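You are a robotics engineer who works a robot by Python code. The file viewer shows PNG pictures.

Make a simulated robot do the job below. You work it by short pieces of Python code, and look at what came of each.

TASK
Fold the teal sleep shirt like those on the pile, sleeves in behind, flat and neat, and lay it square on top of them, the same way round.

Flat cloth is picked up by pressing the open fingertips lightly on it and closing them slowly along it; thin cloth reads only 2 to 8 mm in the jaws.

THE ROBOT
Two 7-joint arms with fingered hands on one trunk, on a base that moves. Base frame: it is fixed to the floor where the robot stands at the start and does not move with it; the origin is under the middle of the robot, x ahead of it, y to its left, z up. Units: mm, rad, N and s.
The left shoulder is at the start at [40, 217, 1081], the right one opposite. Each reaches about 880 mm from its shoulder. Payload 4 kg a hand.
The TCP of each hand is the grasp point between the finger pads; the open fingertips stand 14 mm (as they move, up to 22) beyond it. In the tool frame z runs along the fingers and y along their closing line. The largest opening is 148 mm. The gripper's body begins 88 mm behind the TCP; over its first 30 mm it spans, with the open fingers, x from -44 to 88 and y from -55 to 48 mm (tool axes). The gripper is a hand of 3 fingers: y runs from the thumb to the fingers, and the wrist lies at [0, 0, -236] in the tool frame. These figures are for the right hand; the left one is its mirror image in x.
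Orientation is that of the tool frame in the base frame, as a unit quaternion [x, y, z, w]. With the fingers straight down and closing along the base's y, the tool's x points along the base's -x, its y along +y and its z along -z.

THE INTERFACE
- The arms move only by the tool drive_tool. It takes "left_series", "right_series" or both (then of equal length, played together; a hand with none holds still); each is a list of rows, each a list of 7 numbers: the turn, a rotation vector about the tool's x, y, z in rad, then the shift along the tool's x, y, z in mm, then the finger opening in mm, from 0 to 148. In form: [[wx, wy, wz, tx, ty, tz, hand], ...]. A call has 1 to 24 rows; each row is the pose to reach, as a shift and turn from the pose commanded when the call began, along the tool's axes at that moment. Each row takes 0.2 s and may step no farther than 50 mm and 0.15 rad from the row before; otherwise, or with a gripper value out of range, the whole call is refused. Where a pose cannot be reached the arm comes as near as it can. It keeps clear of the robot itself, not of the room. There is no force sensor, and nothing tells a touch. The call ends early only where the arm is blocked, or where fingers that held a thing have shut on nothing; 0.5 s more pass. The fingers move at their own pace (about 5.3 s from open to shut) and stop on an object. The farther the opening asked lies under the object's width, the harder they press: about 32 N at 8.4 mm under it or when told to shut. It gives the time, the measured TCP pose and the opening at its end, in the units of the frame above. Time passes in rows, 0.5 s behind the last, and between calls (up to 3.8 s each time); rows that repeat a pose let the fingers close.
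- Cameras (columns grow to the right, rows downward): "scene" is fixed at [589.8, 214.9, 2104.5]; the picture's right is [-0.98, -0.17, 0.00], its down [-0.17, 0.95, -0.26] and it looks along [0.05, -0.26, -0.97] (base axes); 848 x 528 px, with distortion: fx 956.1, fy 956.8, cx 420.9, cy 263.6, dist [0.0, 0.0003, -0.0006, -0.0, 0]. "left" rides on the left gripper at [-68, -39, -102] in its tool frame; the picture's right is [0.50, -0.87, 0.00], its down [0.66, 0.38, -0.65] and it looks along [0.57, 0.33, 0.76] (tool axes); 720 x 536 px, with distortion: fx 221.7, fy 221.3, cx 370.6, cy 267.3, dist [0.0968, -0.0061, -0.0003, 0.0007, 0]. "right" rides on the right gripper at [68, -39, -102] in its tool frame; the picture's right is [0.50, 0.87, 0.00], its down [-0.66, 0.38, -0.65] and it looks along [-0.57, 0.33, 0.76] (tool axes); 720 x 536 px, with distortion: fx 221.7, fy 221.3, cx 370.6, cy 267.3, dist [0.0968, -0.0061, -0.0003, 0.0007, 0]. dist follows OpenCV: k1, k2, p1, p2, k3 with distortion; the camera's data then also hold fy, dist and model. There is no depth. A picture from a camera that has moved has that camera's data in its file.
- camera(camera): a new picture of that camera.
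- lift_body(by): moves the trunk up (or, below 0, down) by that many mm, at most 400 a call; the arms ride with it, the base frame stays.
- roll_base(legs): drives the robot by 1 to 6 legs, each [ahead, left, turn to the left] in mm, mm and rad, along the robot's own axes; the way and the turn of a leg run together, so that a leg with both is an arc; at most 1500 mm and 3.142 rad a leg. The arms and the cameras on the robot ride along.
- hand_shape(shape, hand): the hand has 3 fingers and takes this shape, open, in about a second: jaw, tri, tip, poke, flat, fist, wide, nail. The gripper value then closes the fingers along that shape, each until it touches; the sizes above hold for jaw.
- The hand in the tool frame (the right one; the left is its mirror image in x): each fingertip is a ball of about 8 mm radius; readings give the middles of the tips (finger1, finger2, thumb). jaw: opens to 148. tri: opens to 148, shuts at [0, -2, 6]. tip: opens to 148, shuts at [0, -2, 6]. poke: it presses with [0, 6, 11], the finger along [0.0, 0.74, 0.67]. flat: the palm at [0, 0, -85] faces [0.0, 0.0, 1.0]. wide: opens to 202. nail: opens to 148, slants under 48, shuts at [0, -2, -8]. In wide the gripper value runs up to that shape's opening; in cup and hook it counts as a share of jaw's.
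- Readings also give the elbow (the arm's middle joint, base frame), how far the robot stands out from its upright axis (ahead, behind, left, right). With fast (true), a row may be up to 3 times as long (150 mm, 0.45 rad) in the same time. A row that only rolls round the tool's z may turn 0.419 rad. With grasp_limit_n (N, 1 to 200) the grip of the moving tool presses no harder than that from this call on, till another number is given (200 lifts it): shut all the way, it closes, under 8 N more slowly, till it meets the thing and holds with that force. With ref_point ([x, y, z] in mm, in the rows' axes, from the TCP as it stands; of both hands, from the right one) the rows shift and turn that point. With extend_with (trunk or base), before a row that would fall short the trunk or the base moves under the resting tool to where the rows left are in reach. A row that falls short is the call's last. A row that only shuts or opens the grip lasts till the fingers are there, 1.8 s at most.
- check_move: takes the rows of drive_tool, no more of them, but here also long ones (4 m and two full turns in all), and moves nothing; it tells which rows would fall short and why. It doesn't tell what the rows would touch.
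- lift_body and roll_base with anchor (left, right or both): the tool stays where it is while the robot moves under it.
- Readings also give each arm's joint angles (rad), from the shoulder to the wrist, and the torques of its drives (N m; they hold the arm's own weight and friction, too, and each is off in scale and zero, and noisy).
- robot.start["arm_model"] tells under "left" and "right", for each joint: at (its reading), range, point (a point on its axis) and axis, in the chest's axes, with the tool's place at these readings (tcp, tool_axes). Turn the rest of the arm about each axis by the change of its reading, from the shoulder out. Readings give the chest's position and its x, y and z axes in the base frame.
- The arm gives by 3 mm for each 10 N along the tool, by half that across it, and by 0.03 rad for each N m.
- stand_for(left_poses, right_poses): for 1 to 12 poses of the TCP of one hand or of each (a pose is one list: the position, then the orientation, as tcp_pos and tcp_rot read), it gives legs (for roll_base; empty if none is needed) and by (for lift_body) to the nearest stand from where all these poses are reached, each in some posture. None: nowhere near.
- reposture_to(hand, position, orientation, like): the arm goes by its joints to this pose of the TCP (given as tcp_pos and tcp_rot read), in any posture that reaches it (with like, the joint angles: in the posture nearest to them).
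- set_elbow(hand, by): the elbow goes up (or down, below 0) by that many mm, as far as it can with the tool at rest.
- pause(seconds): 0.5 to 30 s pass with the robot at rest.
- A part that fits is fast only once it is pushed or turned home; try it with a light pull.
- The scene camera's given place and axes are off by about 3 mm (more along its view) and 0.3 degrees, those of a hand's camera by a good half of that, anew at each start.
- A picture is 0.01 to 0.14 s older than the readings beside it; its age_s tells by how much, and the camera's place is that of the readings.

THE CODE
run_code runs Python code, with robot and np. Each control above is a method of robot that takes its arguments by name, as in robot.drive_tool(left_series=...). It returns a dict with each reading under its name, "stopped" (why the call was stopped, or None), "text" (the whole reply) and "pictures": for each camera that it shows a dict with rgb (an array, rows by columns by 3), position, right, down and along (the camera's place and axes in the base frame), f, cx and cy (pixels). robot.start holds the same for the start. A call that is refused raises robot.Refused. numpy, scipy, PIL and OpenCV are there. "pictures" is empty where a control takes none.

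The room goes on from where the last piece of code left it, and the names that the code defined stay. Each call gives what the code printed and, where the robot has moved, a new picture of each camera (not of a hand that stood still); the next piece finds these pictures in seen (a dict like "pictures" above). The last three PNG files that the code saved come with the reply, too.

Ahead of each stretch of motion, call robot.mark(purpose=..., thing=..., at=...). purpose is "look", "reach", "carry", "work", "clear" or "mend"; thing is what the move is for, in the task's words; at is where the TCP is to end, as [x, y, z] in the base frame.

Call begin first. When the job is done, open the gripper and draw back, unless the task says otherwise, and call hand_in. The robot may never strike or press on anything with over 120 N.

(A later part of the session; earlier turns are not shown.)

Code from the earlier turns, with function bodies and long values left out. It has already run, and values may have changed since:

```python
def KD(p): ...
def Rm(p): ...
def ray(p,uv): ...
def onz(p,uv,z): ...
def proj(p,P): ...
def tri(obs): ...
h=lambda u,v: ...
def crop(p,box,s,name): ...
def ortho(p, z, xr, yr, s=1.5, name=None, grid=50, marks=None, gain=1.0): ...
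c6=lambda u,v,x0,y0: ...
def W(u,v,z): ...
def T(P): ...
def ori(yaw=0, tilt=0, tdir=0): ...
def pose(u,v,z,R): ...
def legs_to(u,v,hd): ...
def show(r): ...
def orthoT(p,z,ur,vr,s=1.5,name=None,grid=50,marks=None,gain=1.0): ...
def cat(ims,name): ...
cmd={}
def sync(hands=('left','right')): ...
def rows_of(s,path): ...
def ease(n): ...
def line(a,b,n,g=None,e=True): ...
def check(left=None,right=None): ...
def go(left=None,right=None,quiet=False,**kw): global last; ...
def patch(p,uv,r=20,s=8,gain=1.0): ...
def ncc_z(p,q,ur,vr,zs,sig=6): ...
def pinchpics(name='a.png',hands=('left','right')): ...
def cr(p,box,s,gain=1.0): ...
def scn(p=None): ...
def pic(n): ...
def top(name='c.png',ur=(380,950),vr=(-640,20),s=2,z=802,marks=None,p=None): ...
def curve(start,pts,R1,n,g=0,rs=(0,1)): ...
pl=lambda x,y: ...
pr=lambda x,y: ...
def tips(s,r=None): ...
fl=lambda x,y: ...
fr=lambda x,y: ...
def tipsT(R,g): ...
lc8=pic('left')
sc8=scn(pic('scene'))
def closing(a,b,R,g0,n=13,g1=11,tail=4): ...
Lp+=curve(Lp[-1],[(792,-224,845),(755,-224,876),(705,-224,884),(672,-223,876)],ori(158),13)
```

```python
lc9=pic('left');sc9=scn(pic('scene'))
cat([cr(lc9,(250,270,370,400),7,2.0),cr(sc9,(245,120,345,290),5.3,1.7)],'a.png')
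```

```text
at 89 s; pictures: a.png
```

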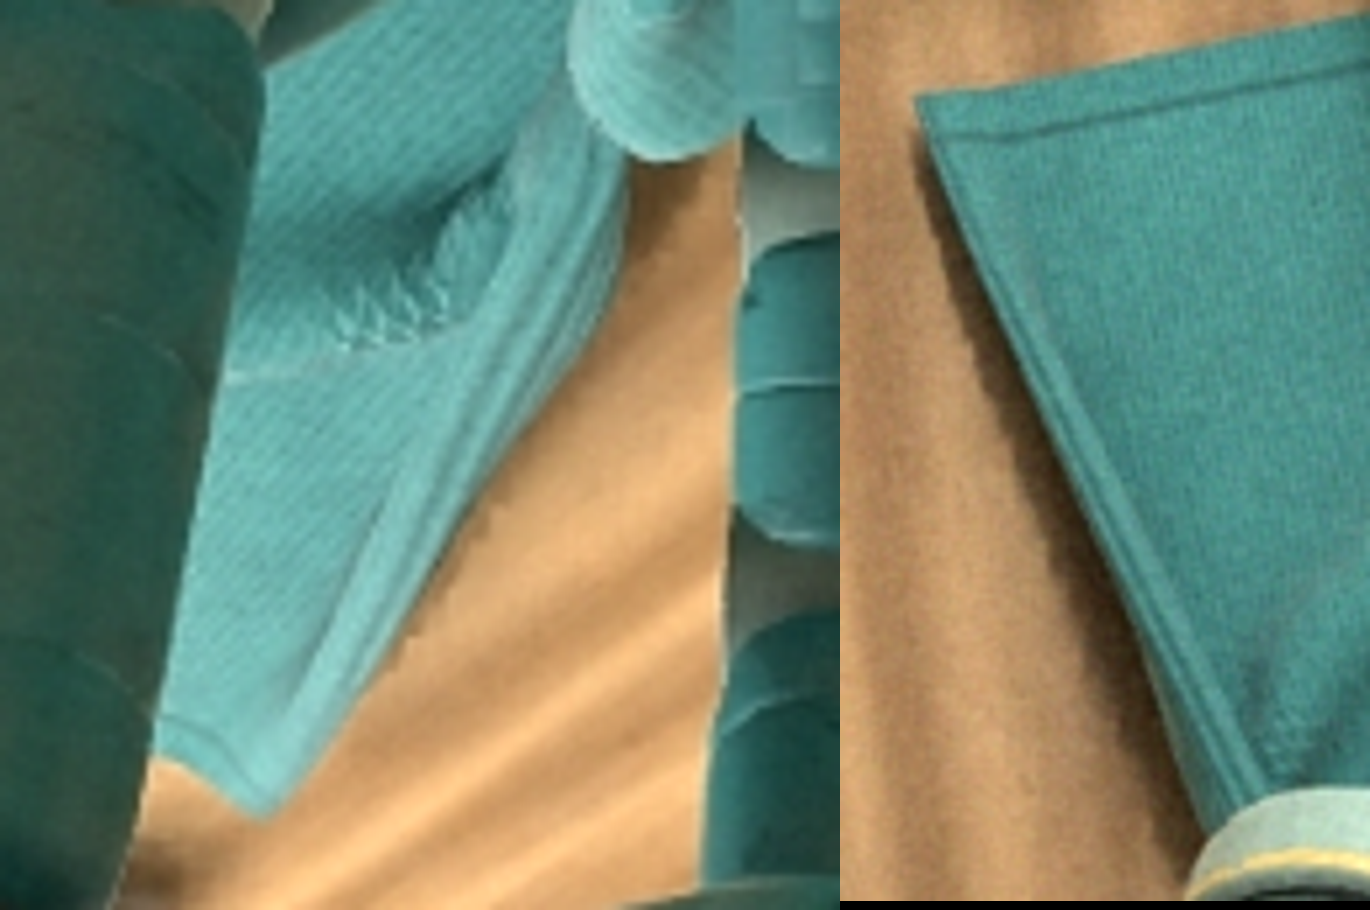

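```python
f1=lambda x,y:(250+(x+.5)/7-.5,270+(y+.5)/7-.5);f2=lambda x,y:(245+(x-840+.5)/5.3-.5,120+(y+.5)/5.3-.5)
X,e=tri([(lc9,f1(268,820)),(sc9,f2(916,96))]);print('corner',T(X),e)
o,d1=ray(lc9,f1(280,805));_,d2=ray(lc9,f1(600,180));nrm=np.cross(d1,d2)
for q in[(940,150),(990,260),(1050,390),(1130,560),(1240,790)]:
    a,d=ray(sc9,f2(*q));P=a+d*((o-a)@nrm)/(d@nrm);print(T(P))
```

```text
corner [ 761.8 -564.7  815. ] [1.0, 1.0]
[ 755.4 -543.   827.4]
[ 746.3 -508.5  829.4]
[ 735.5 -468.   832.6]
[ 721.1 -415.7  838.3]
[ 701.7 -346.5  847.4]
at 89 s; pictures: none, as the robot has not moved
```

```python
robot.mark(purpose='reach',thing='far hem corner of the shirt',at=list(map(float,W(735,-544,821))))
Rp=curve(cmd['right'],[(522,-549,845),(570,-548,872),(680,-545,875),(730,-544,862),(737,-543,846)],ori(105),14,g=60)
Rp[0]=(Rp[0][0],Rp[0][1],24);Rp[1]=(Rp[1][0],Rp[1][1],24)
go(None,Rp);rc10=pic('right');cat([cr(rc10,(200,120,520,380),4,1.25)],'a.png');top(ur=(430,920))
```

```text
stopped None t 92.2 base [ 196.1 -371.7] 20.4 chest z 1079.7
left tcp [ 671.8 -222.4  875.7] gap 17.3 tips [[-9.2, 5.2, 2.8], [8.4, 5.9, 4.6], [-0.2, -11.8, 4.7]] 
   q [1.433, 0.583, -1.26, 1.871, -2.468, 2.313, 1.597] tq [24.53, 0.34, 9.27, 0.54, 0.18, 0.08, -0.24] elbow [ 557.    24.3 1045. ]
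right tcp [ 737.1 -542.5  845.4] gap 59.2 tips [[33.4, 18.7, 5.6], [-32.7, 18.6, 5.6], [0.4, -38.1, 5.8]] 
   q [1.681, 0.579, -1.735, 1.6, -2.028, 1.759, 0.208] tq [14.46, -3.6, 4.41, 0.3, -0.25, -0.19, -0.04] elbow [ 559.6 -761.4 1111. ]
left meas-cmd [-0.2  0.6 -0.3] rot err 0.006
right meas-cmd [ 0.1  0.5 -0.6] rot err 0.004
at 92 s; pictures: scene, right, a.png, c.png
```

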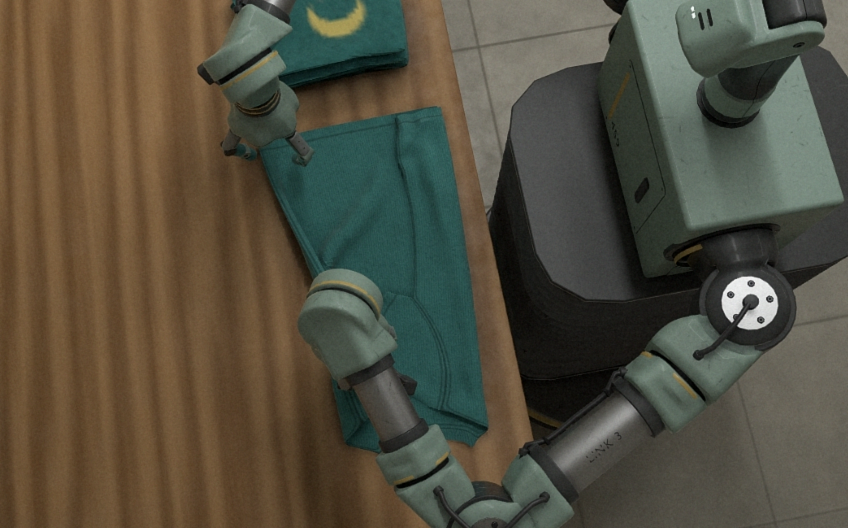

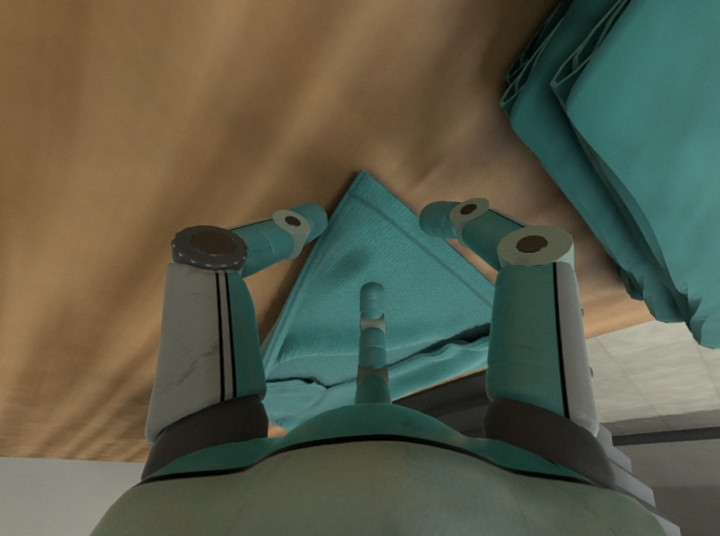

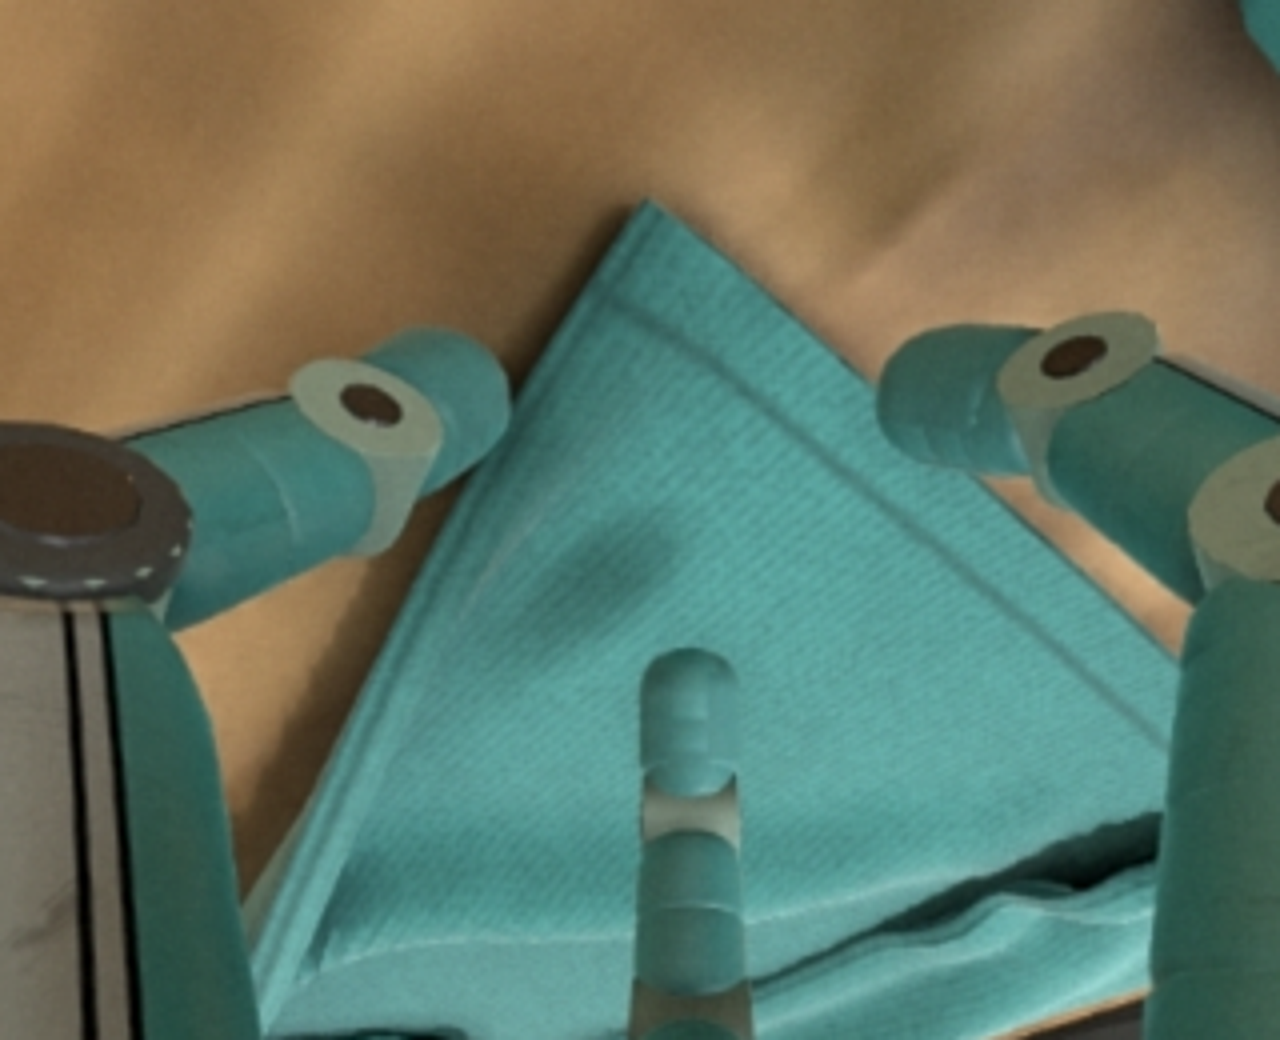

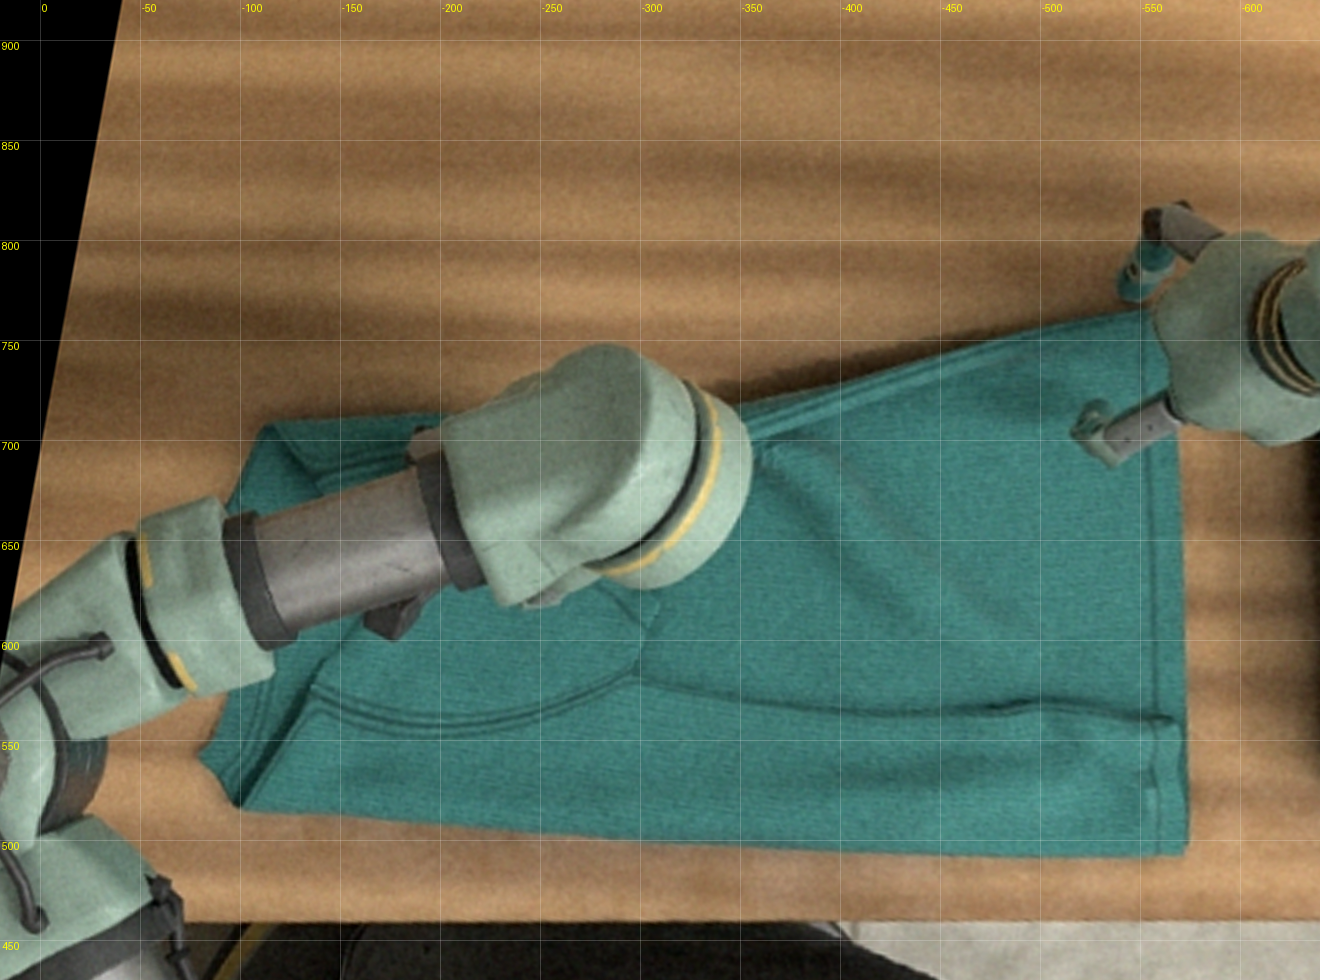

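```python
lc10=pic('left');sc10=scn(pic('scene'))
f3=lambda x,y:(200+(x+.5)/4-.5,120+(y+.5)/4-.5)
cat([cr(lc10,(250,270,370,400),7,2.0),cr(sc10,(245,120,345,290),5.3,1.7)],'a.png')
o,d1=ray(rc10,f3(640,205));_,d2=ray(rc10,f3(480,450));_,d3=ray(rc10,f3(255,950))
for (da,db),qs in [((d1,d2),[(757.5,-520),(763,-548)]),((d2,d3),[(757.5,-520),(747,-480),(728,-420)])]:
    nrm=np.cross(da,db)
    for q in qs:
        a=sc10['position'];d=W(q[0],q[1],802)-a;P=a+d*((o-a)@nrm)/(d@nrm);print(q,T(P))
print([T(onz(rc10,f3(648,198),z)) for z in(803,810,817)])
```

```text
(757.5, -520) [ 757.4 -519.5  803.2]
(763, -548) [ 762.3 -545.2  808.7]
(757.5, -520) [ 763.4 -543.6  743.4]
(747, -480) [ 746.9 -479.5  803.2]
(728, -420) [ 728.9 -423.9  790.1]
[array([ 763.7, -562.1,  803. ]), array([ 765.1, -563.9,  810. ]), array([ 766.4, -565.7,  817. ])]
at 92 s; pictures: a.png
```

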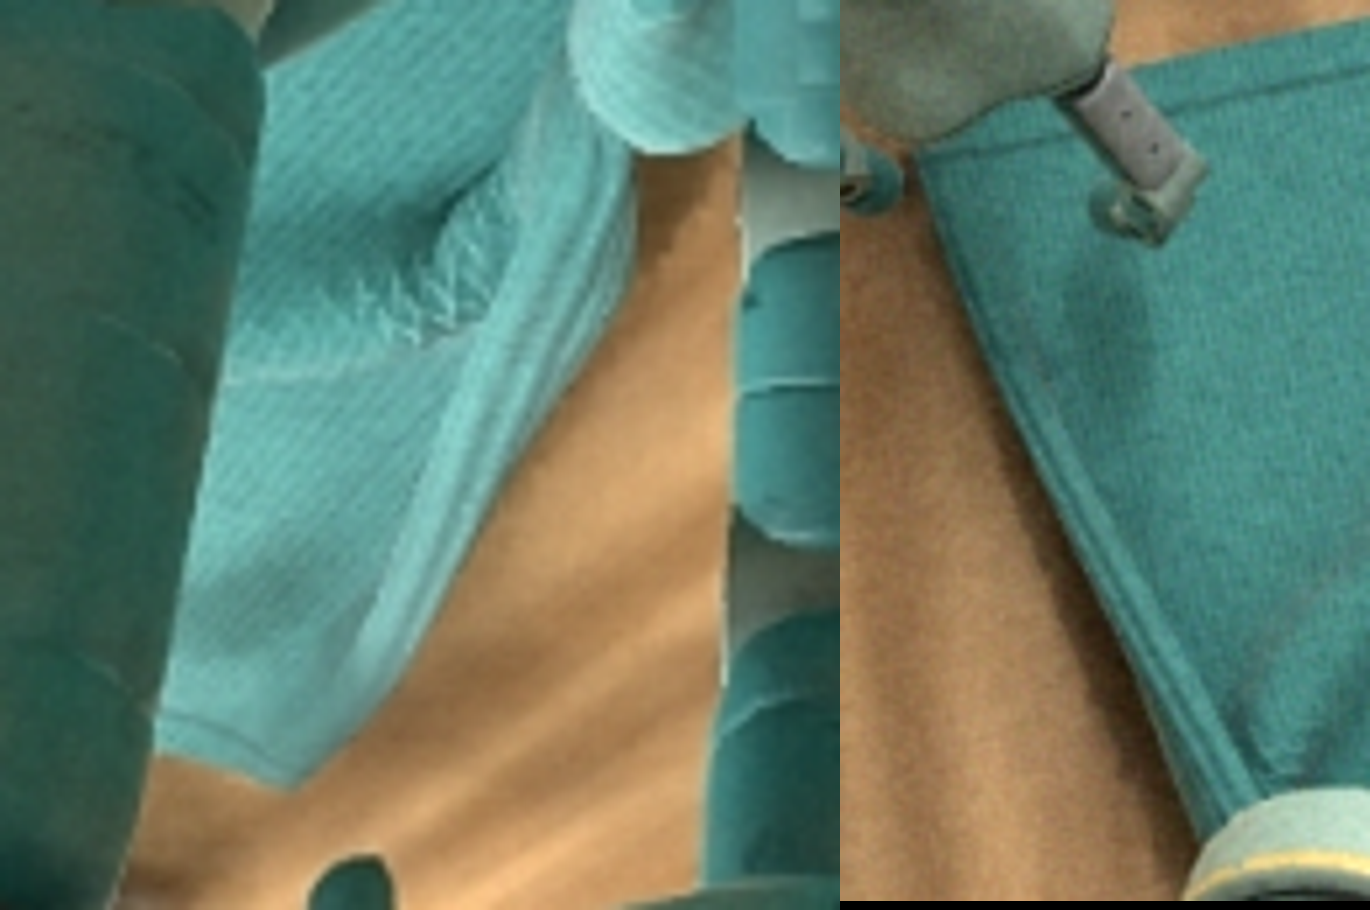

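```python
X,e=tri([(lc10,f1(297,790)),(rc10,f3(648,198))]);print('corner',T(X),e)
def curvetri(pa,A,pb,B):
    B=np.array(B,float);s=np.linspace(0,len(B)-1,300);Bi=np.stack([np.interp(s,range(len(B)),B[:,k]) for k in(0,1)],1)
    for a in A:
        best=min((tri([(pa,a),(pb,tuple(b))]) for b in Bi),key=lambda r:sum(r[1]));print(T(best[0]),best[1])
curvetri(lc10,[f1(*q) for q in[(340,745),(385,690),(425,610),(470,510),(520,400)]],rc10,[f3(*q) for q in[(640,205),(520,390),(480,450),(390,635),(320,800),(255,970)]])
curvetri(lc10,[f1(*q) for q in[(340,745),(385,690),(425,610),(470,510),(520,400)]],sc10,[f2(*q) for q in[(905,110),(920,170),(950,260),(1000,380),(1080,530),(1160,680),(1235,800)]])
```

```text
corner [ 765.9 -562.9  807.9] [1.3, 1.3]
[ 759.3 -521.   814.4] [0.0, 0.0]
[ 747.1 -471.4  824.7] [0.0, 0.0]
[ 729.9 -418.3  835.9] [0.0, 0.0]
[ 716.  -376.9  841.4] [0.6, 0.6]
[ 710.6 -357.3  833.8] [1.9, 1.9]
[ 759.  -519.9  814.9] [0.0, 0.0]
[ 748.3 -474.4  823.2] [0.0, 0.0]
[ 730.8 -420.5  834.7] [0.0, 0.0]
[ 714.7 -372.5  844.1] [0.0, 0.0]
[ 705.1 -344.4  843.6] [1.6, 1.6]
at 92 s; pictures: none, as the robot has not moved
```

```python
RR=ori(100,5,190)
Rp=line(cmd['right'],((736,-525,818.8),RR,60),5)
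Rp+=closing((736,-525,818.8),(731,-532,820),RR,60,n=14,tail=4)
go(None,Rp,grasp_limit_n=6);pinchpics(hands=('right',));top(ur=(430,920))
```

```text
stopped None t 99.3 base [ 196.1 -371.7] 20.4 chest z 1079.8
left tcp [ 671.7 -222.3  875.7] gap 17.3 tips [[-9.2, 5.2, 2.8], [8.4, 5.9, 4.6], [-0.2, -11.8, 4.7]] 
   q [1.433, 0.583, -1.26, 1.871, -2.468, 2.313, 1.597] tq [24.53, 0.14, 9.28, 0.49, 0.17, 0.07, -0.27] elbow [ 557.    24.3 1045. ]
right tcp [ 731.6 -531.5  819.6] gap 11.9 tips [[6.9, 4.3, 3.9], [-8.1, 5.6, 3.4], [-0.5, -10.0, 4.3]] 
   q [1.634, 0.52, -1.751, 1.515, -2.004, 1.789, 0.253] tq [15.14, -3.3, 4.14, 0.53, -0.13, -0.1, -0.1] elbow [ 570.  -741.8 1096. ]
left meas-cmd [-0.3  0.7 -0.3] rot err 0.006
right meas-cmd [ 0.6  0.5 -0.4] rot err 0.005
at 99 s; pictures: scene, right, a.png, c.png
```

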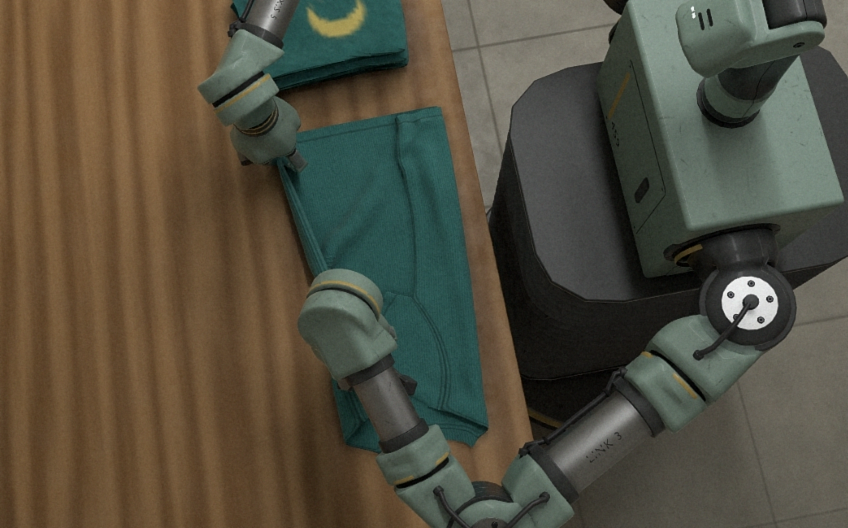

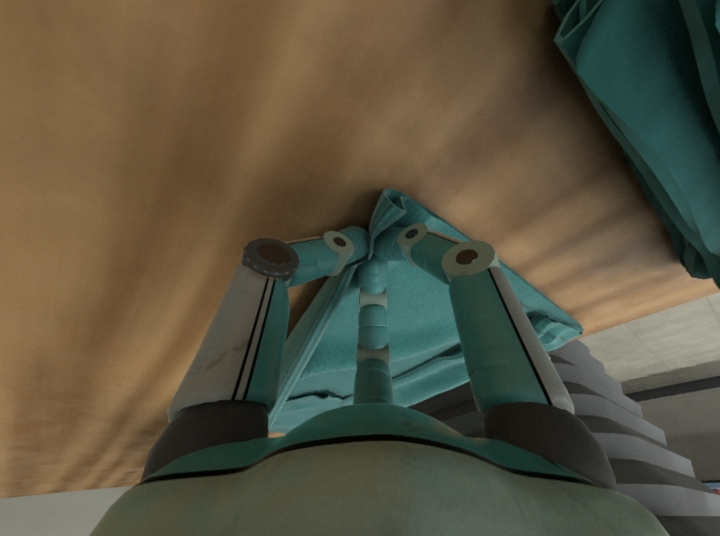

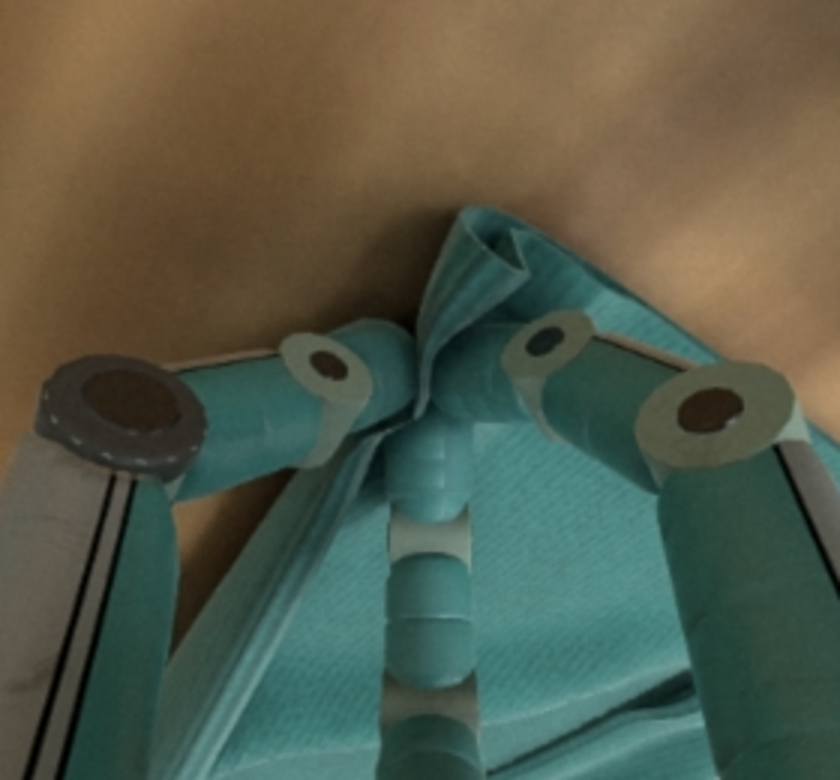

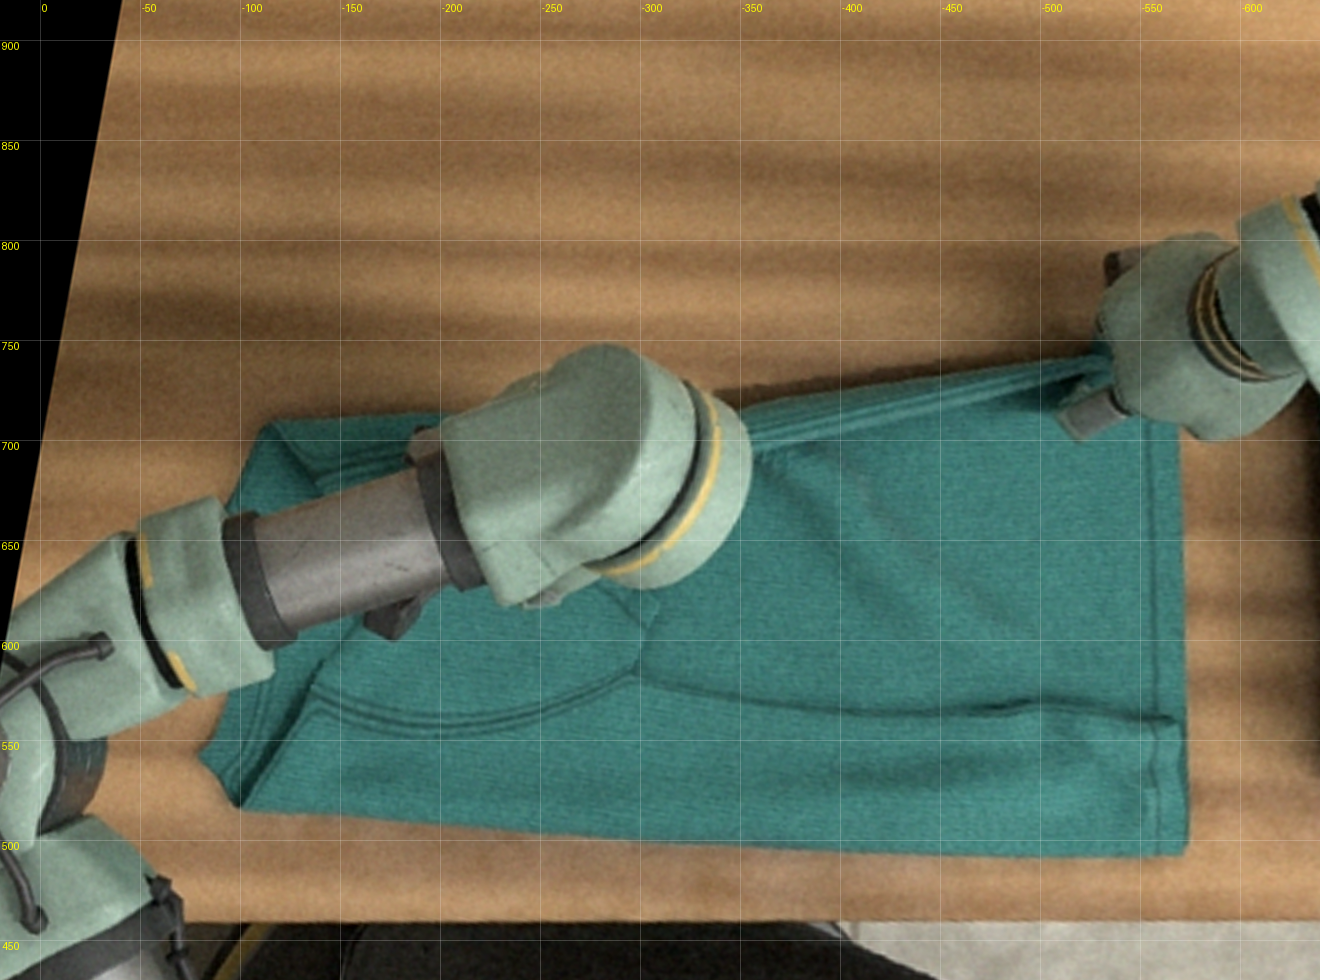

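```python
robot.mark(purpose='work',thing='fold the far sleeve and side onto the back',at=list(map(float,W(630,-540,834))))
Rp=curve(cmd['right'],[(717,-535,840),(686,-539,851),(654,-541,846),(632,-540,834)],ori(88,30,-2),16,rs=(.15,1))
Lp=curve(cmd['left'],[(655,-222,866),(635,-221,854),(620,-220,843)],ori(178,10,28),16)
Lp=[(cmd['left'][0]+(p-cmd['left'][0])*min(1,(i+1)/16+.0)**.6,R,g) for i,(p,R,g) in enumerate(Lp)]
check(Lp,Rp);go(Lp,Rp);pinchpics();top(ur=(430,820))
```

```text
every row is in reach
left fingertips at the last pose, as now bent (base frame): [[650.0, 2.0, 838.0], [668.0, 6.0, 840.0], [654.0, 21.0, 840.0]]
right fingertips at the last pose, as now bent (base frame): [[781.0, -294.0, 828.0], [775.0, -280.0, 829.0], [790.0, -284.0, 835.0]]
stopped None t 103.1 base [ 196.1 -371.7] 20.4 chest z 1080.5
left tcp [ 620.  -219.6  842.4] gap 11.3 tips [[-10.0, 5.1, 4.1], [8.4, 5.9, 4.6], [-0.3, -11.2, 5.4]] 
   q [1.445, 0.625, -1.429, 2.208, -2.557, 2.211, 2.297] tq [21.39, -0.24, 8.78, 0.39, -0.02, 0.08, -0.28] elbow [ 548.9   36.9 1046. ]
right tcp [ 632.2 -539.4  833.9] gap 10.8 tips [[7.0, 4.7, 4.5], [-7.1, 4.6, 2.8], [-0.5, -10.0, 4.3]] 
   q [1.634, 0.738, -1.829, 2.475, -2.81, 1.843, 1.253] tq [11.02, -3.47, 3.19, 1.25, -0.48, -0.2, -0.16] elbow [ 528.6 -810.7 1092. ]
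left meas-cmd [ 0.   0.4 -0.6] rot err 0.004
right meas-cmd [ 0.2  0.6 -0.1] rot err 0.005
at 103 s; pictures: scene, right, left, a.png, c.png
```

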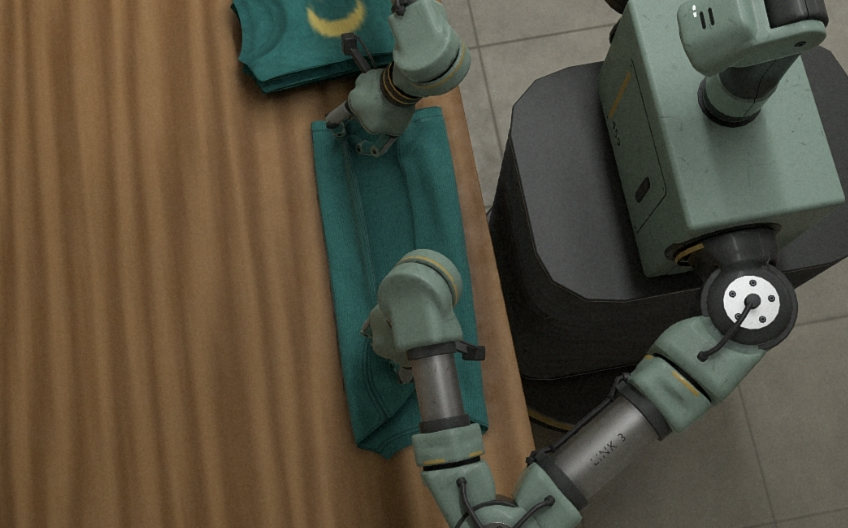

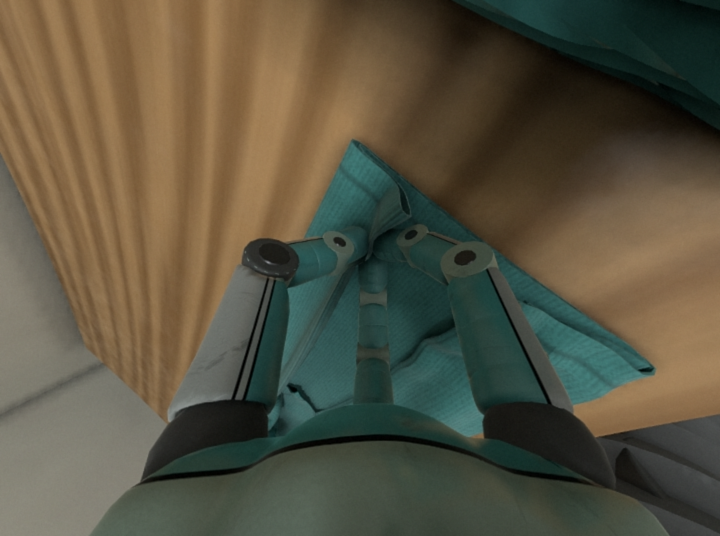

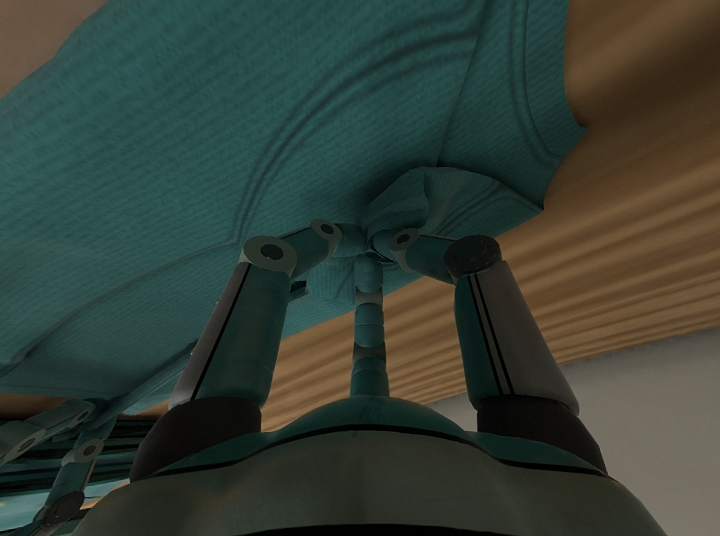

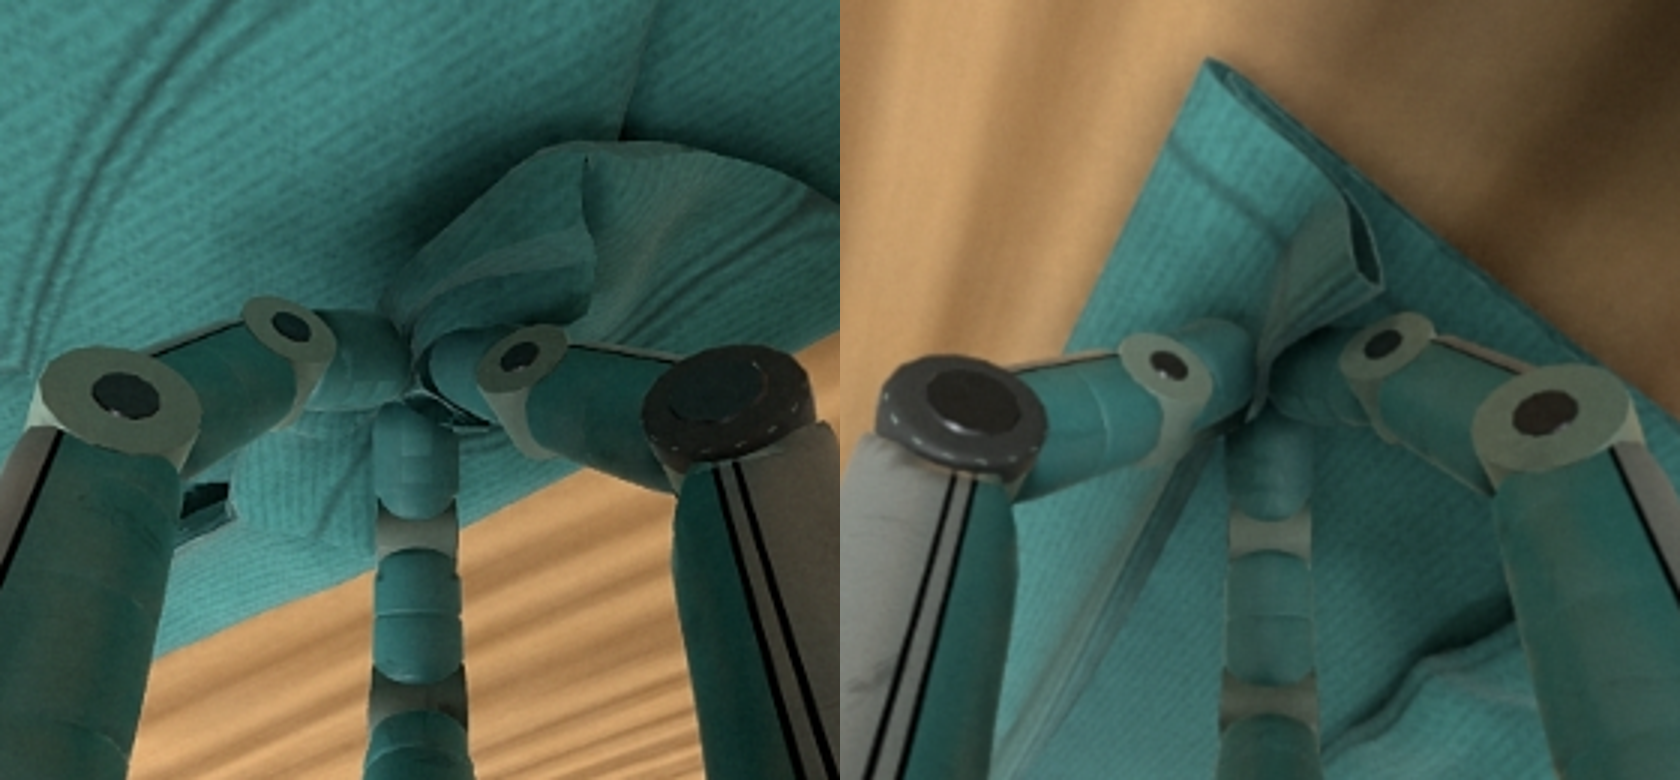

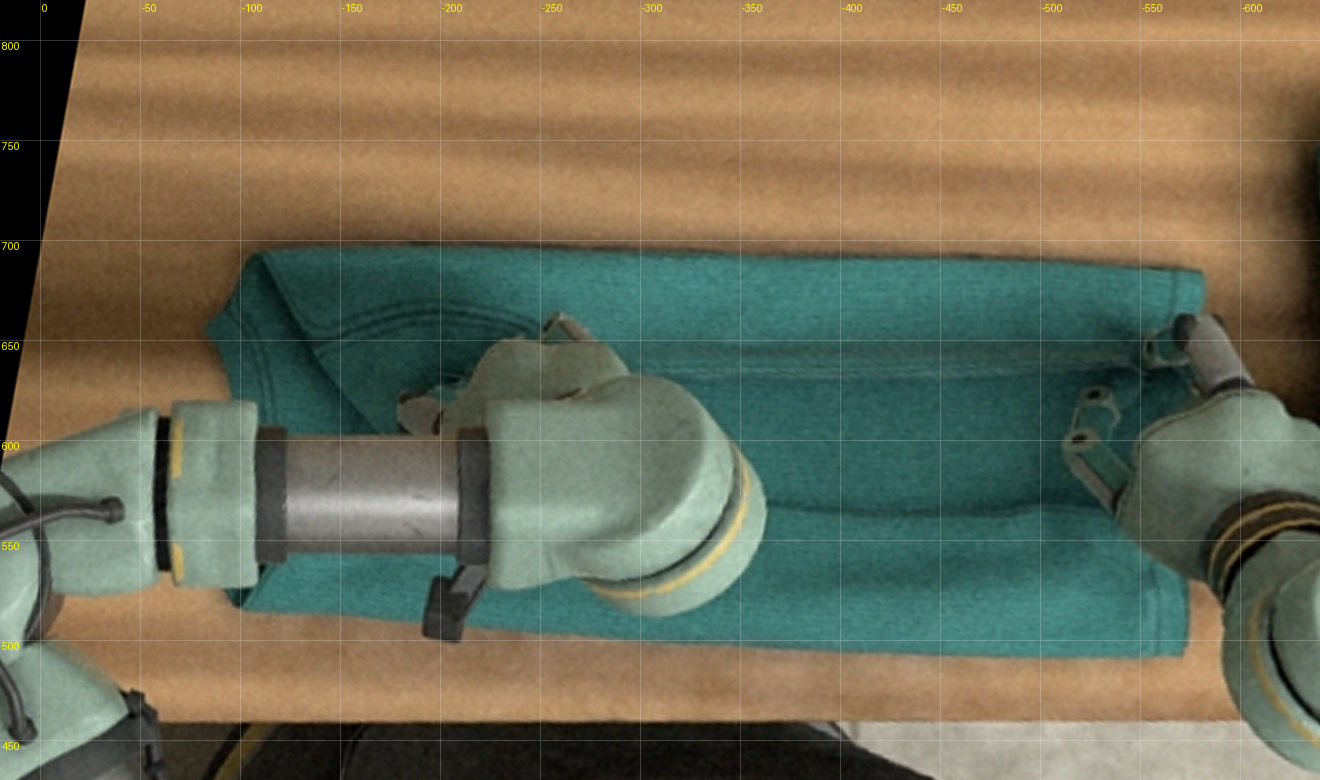

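```python
RL=ori(178,22,208);offl=tipsT(RL,46)[[0,2]].mean(0);print(tipsT(RL,46))
Lp=line(cmd['left'],((621,-220,838),ori(178),0),3,g=0)
Lp+=line((Lp[-1][0],Lp[-1][1],12),((632,-215,842),ori(178,12,208),46),7,e=False)
Lp+=line(Lp[-1],((636,-213,841),RL,46),3)
Rp=line(cmd['right'],((622,-541,827),ori(88,26,-2),0),3,g=0)
Rp+=line((Rp[-1][0],Rp[-1][1],11),((600,-541,828),ori(88,8,-2),30),5,e=False)
Rp+=line(Rp[-1],((572,-541,830),ori(88),30),3,e=False)+line(((572,-541,830),ori(88),30),((566,-545,862),ori(88),30),2)
go(Lp,Rp);pinchpics();top(ur=(430,820));print(tips('left'))
```

```text
[[ 23.3 -18.  -11.4]
 [-27.4 -14.5   6. ]
 [ -1.9  29.4 -11.4]]
stopped None t 106.2 base [ 196.1 -371.7] 20.4 chest z 1080.5
left tcp [ 635.1 -212.8  841.2] gap 46.8 tips [[-27.5, 15.8, 5.4], [27.1, 15.2, 6.0], [0.5, -31.2, 5.3]] 
   q [1.349, 0.656, -1.292, 1.714, -2.101, 2.171, 1.857] tq [24.06, 0.48, 9.54, 0.7, 0.71, 0.38, -0.27] elbow [ 538.8   47.  1022. ]
right tcp [ 566.  -544.8  861.6] gap 30.1 tips [[20.8, 12.2, 5.7], [-20.3, 10.1, 5.5], [-0.6, -22.6, 6.1]] 
   q [1.672, 0.777, -1.627, 2.304, -2.1, 1.859, 0.969] tq [11.99, -3.5, 3.9, 0.47, -0.07, -0.07, -0.12] elbow [ 519.4 -821.2 1108. ]
left meas-cmd [-0.9  0.2  0.2] rot err 0.005
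right meas-cmd [ 0.   0.2 -0.4] rot err 0.003
[[ 607.3 -227.3  848. ]
 [ 658.6 -230.6  829.8]
 [ 634.1 -183.1  830.3]]
at 106 s; pictures: scene, right, left, a.png, c.png
```

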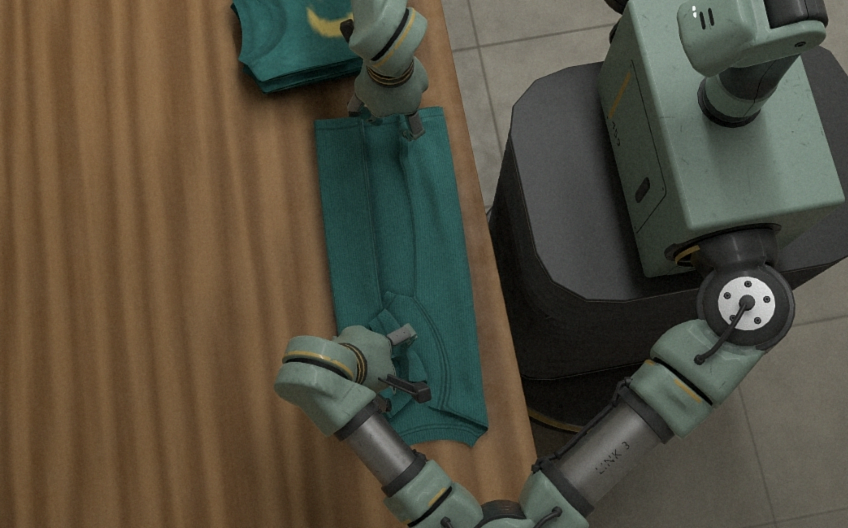

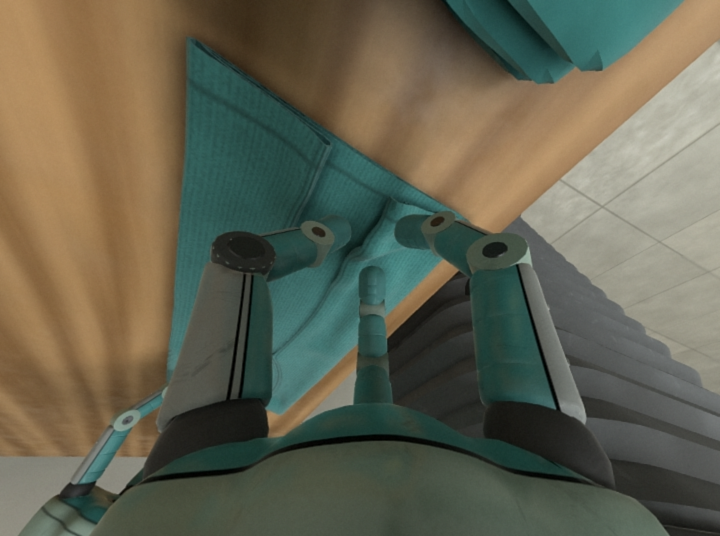

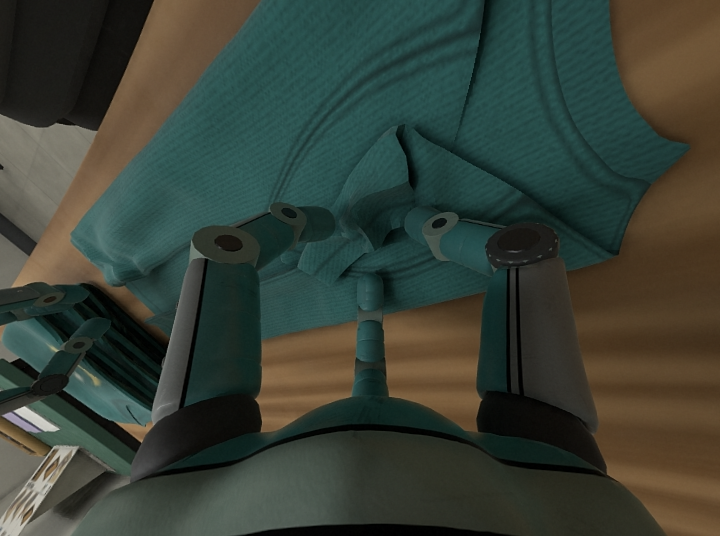

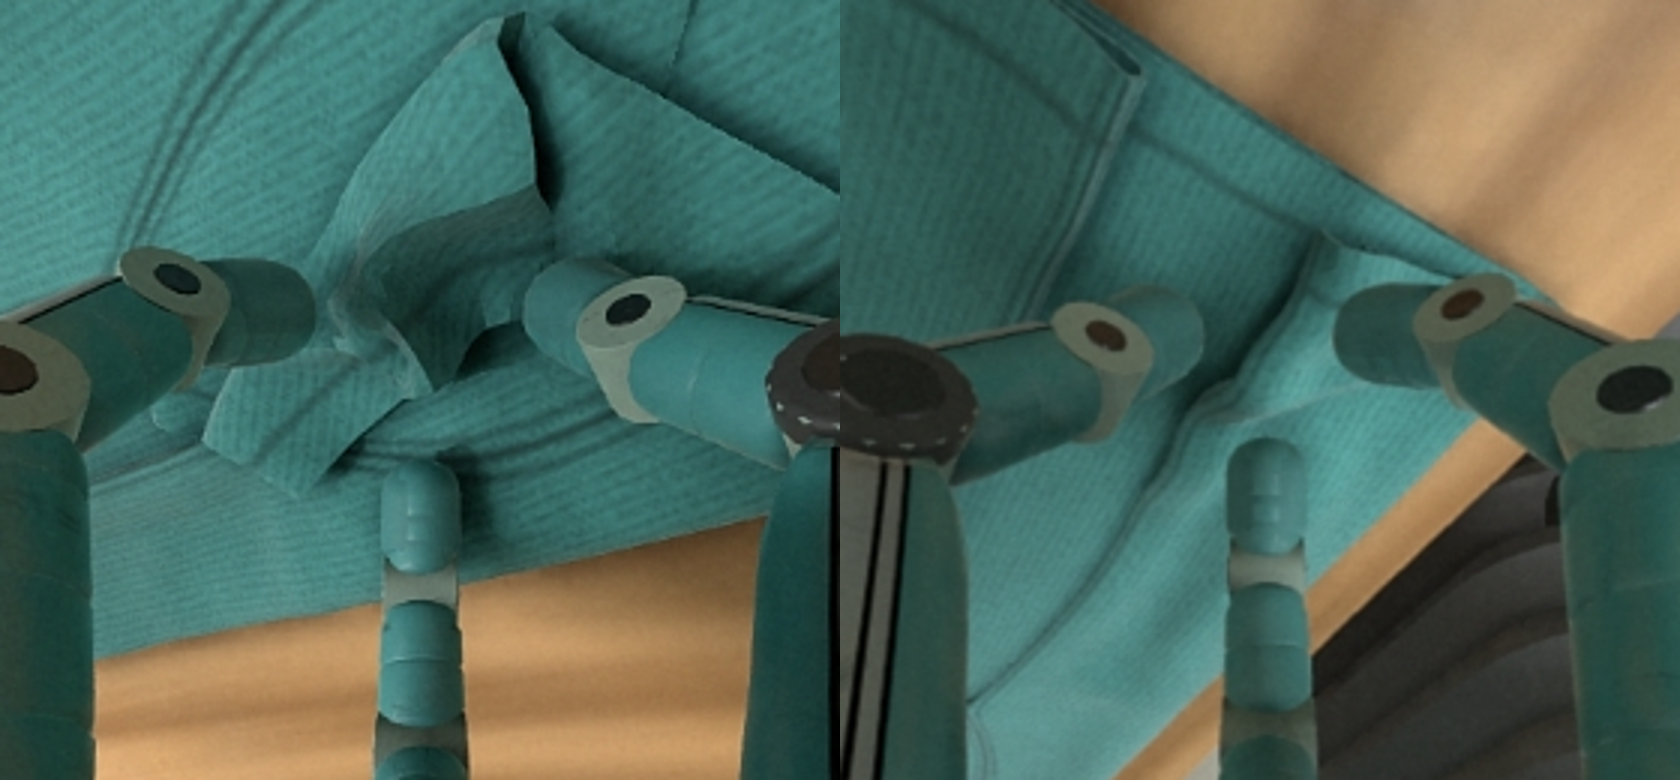

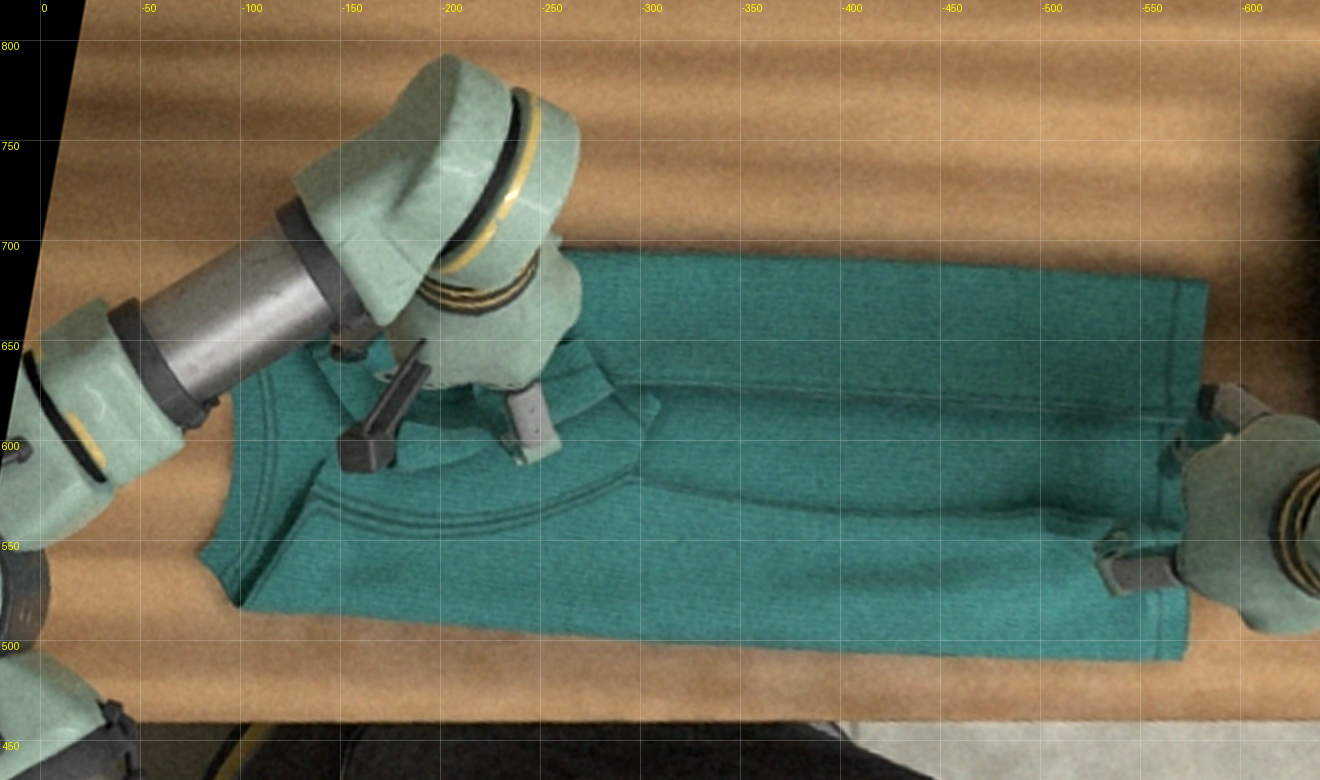

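```python
lc11=pic('left');sc11=scn(pic('scene'))
cat([orthoT(lc11,812,(530,720),(-310,-120),3.8,gain=1.9,grid=25),orthoT(sc11,812,(530,720),(-310,-120),3.8,gain=1.7,grid=25)],'b.png')
for n,q in [('low corner',(300,497)),('edge',(420,397)),('edge2',(480,335)),('top corner',(555,240)),('fold top',(522,14)),('low fold',(205,440))]:
    print(n,[T(onz(lc11,pl(*q),z))[:2] for z in(810,820,830)])
```

```text
low corner [array([ 656.8, -280. ]), array([ 653.2, -270.8]), array([ 649.5, -261.7])]
edge [array([ 642.8, -229.2]), array([ 640.1, -223.6]), array([ 637.5, -218.1])]
edge2 [array([ 634.7, -207.7]), array([ 632.6, -203.7]), array([ 630.6, -199.7])]
top corner [array([ 623.2, -184.1]), array([ 621.9, -181.8]), array([ 620.7, -179.5])]
fold top [array([ 586. , -173.9]), array([ 587.4, -172.3]), array([ 588.8, -170.7])]
low fold [array([ 630.3, -298.3]), array([ 628.5, -287.8]), array([ 626.8, -277.3])]
at 106 s; pictures: b.png
```

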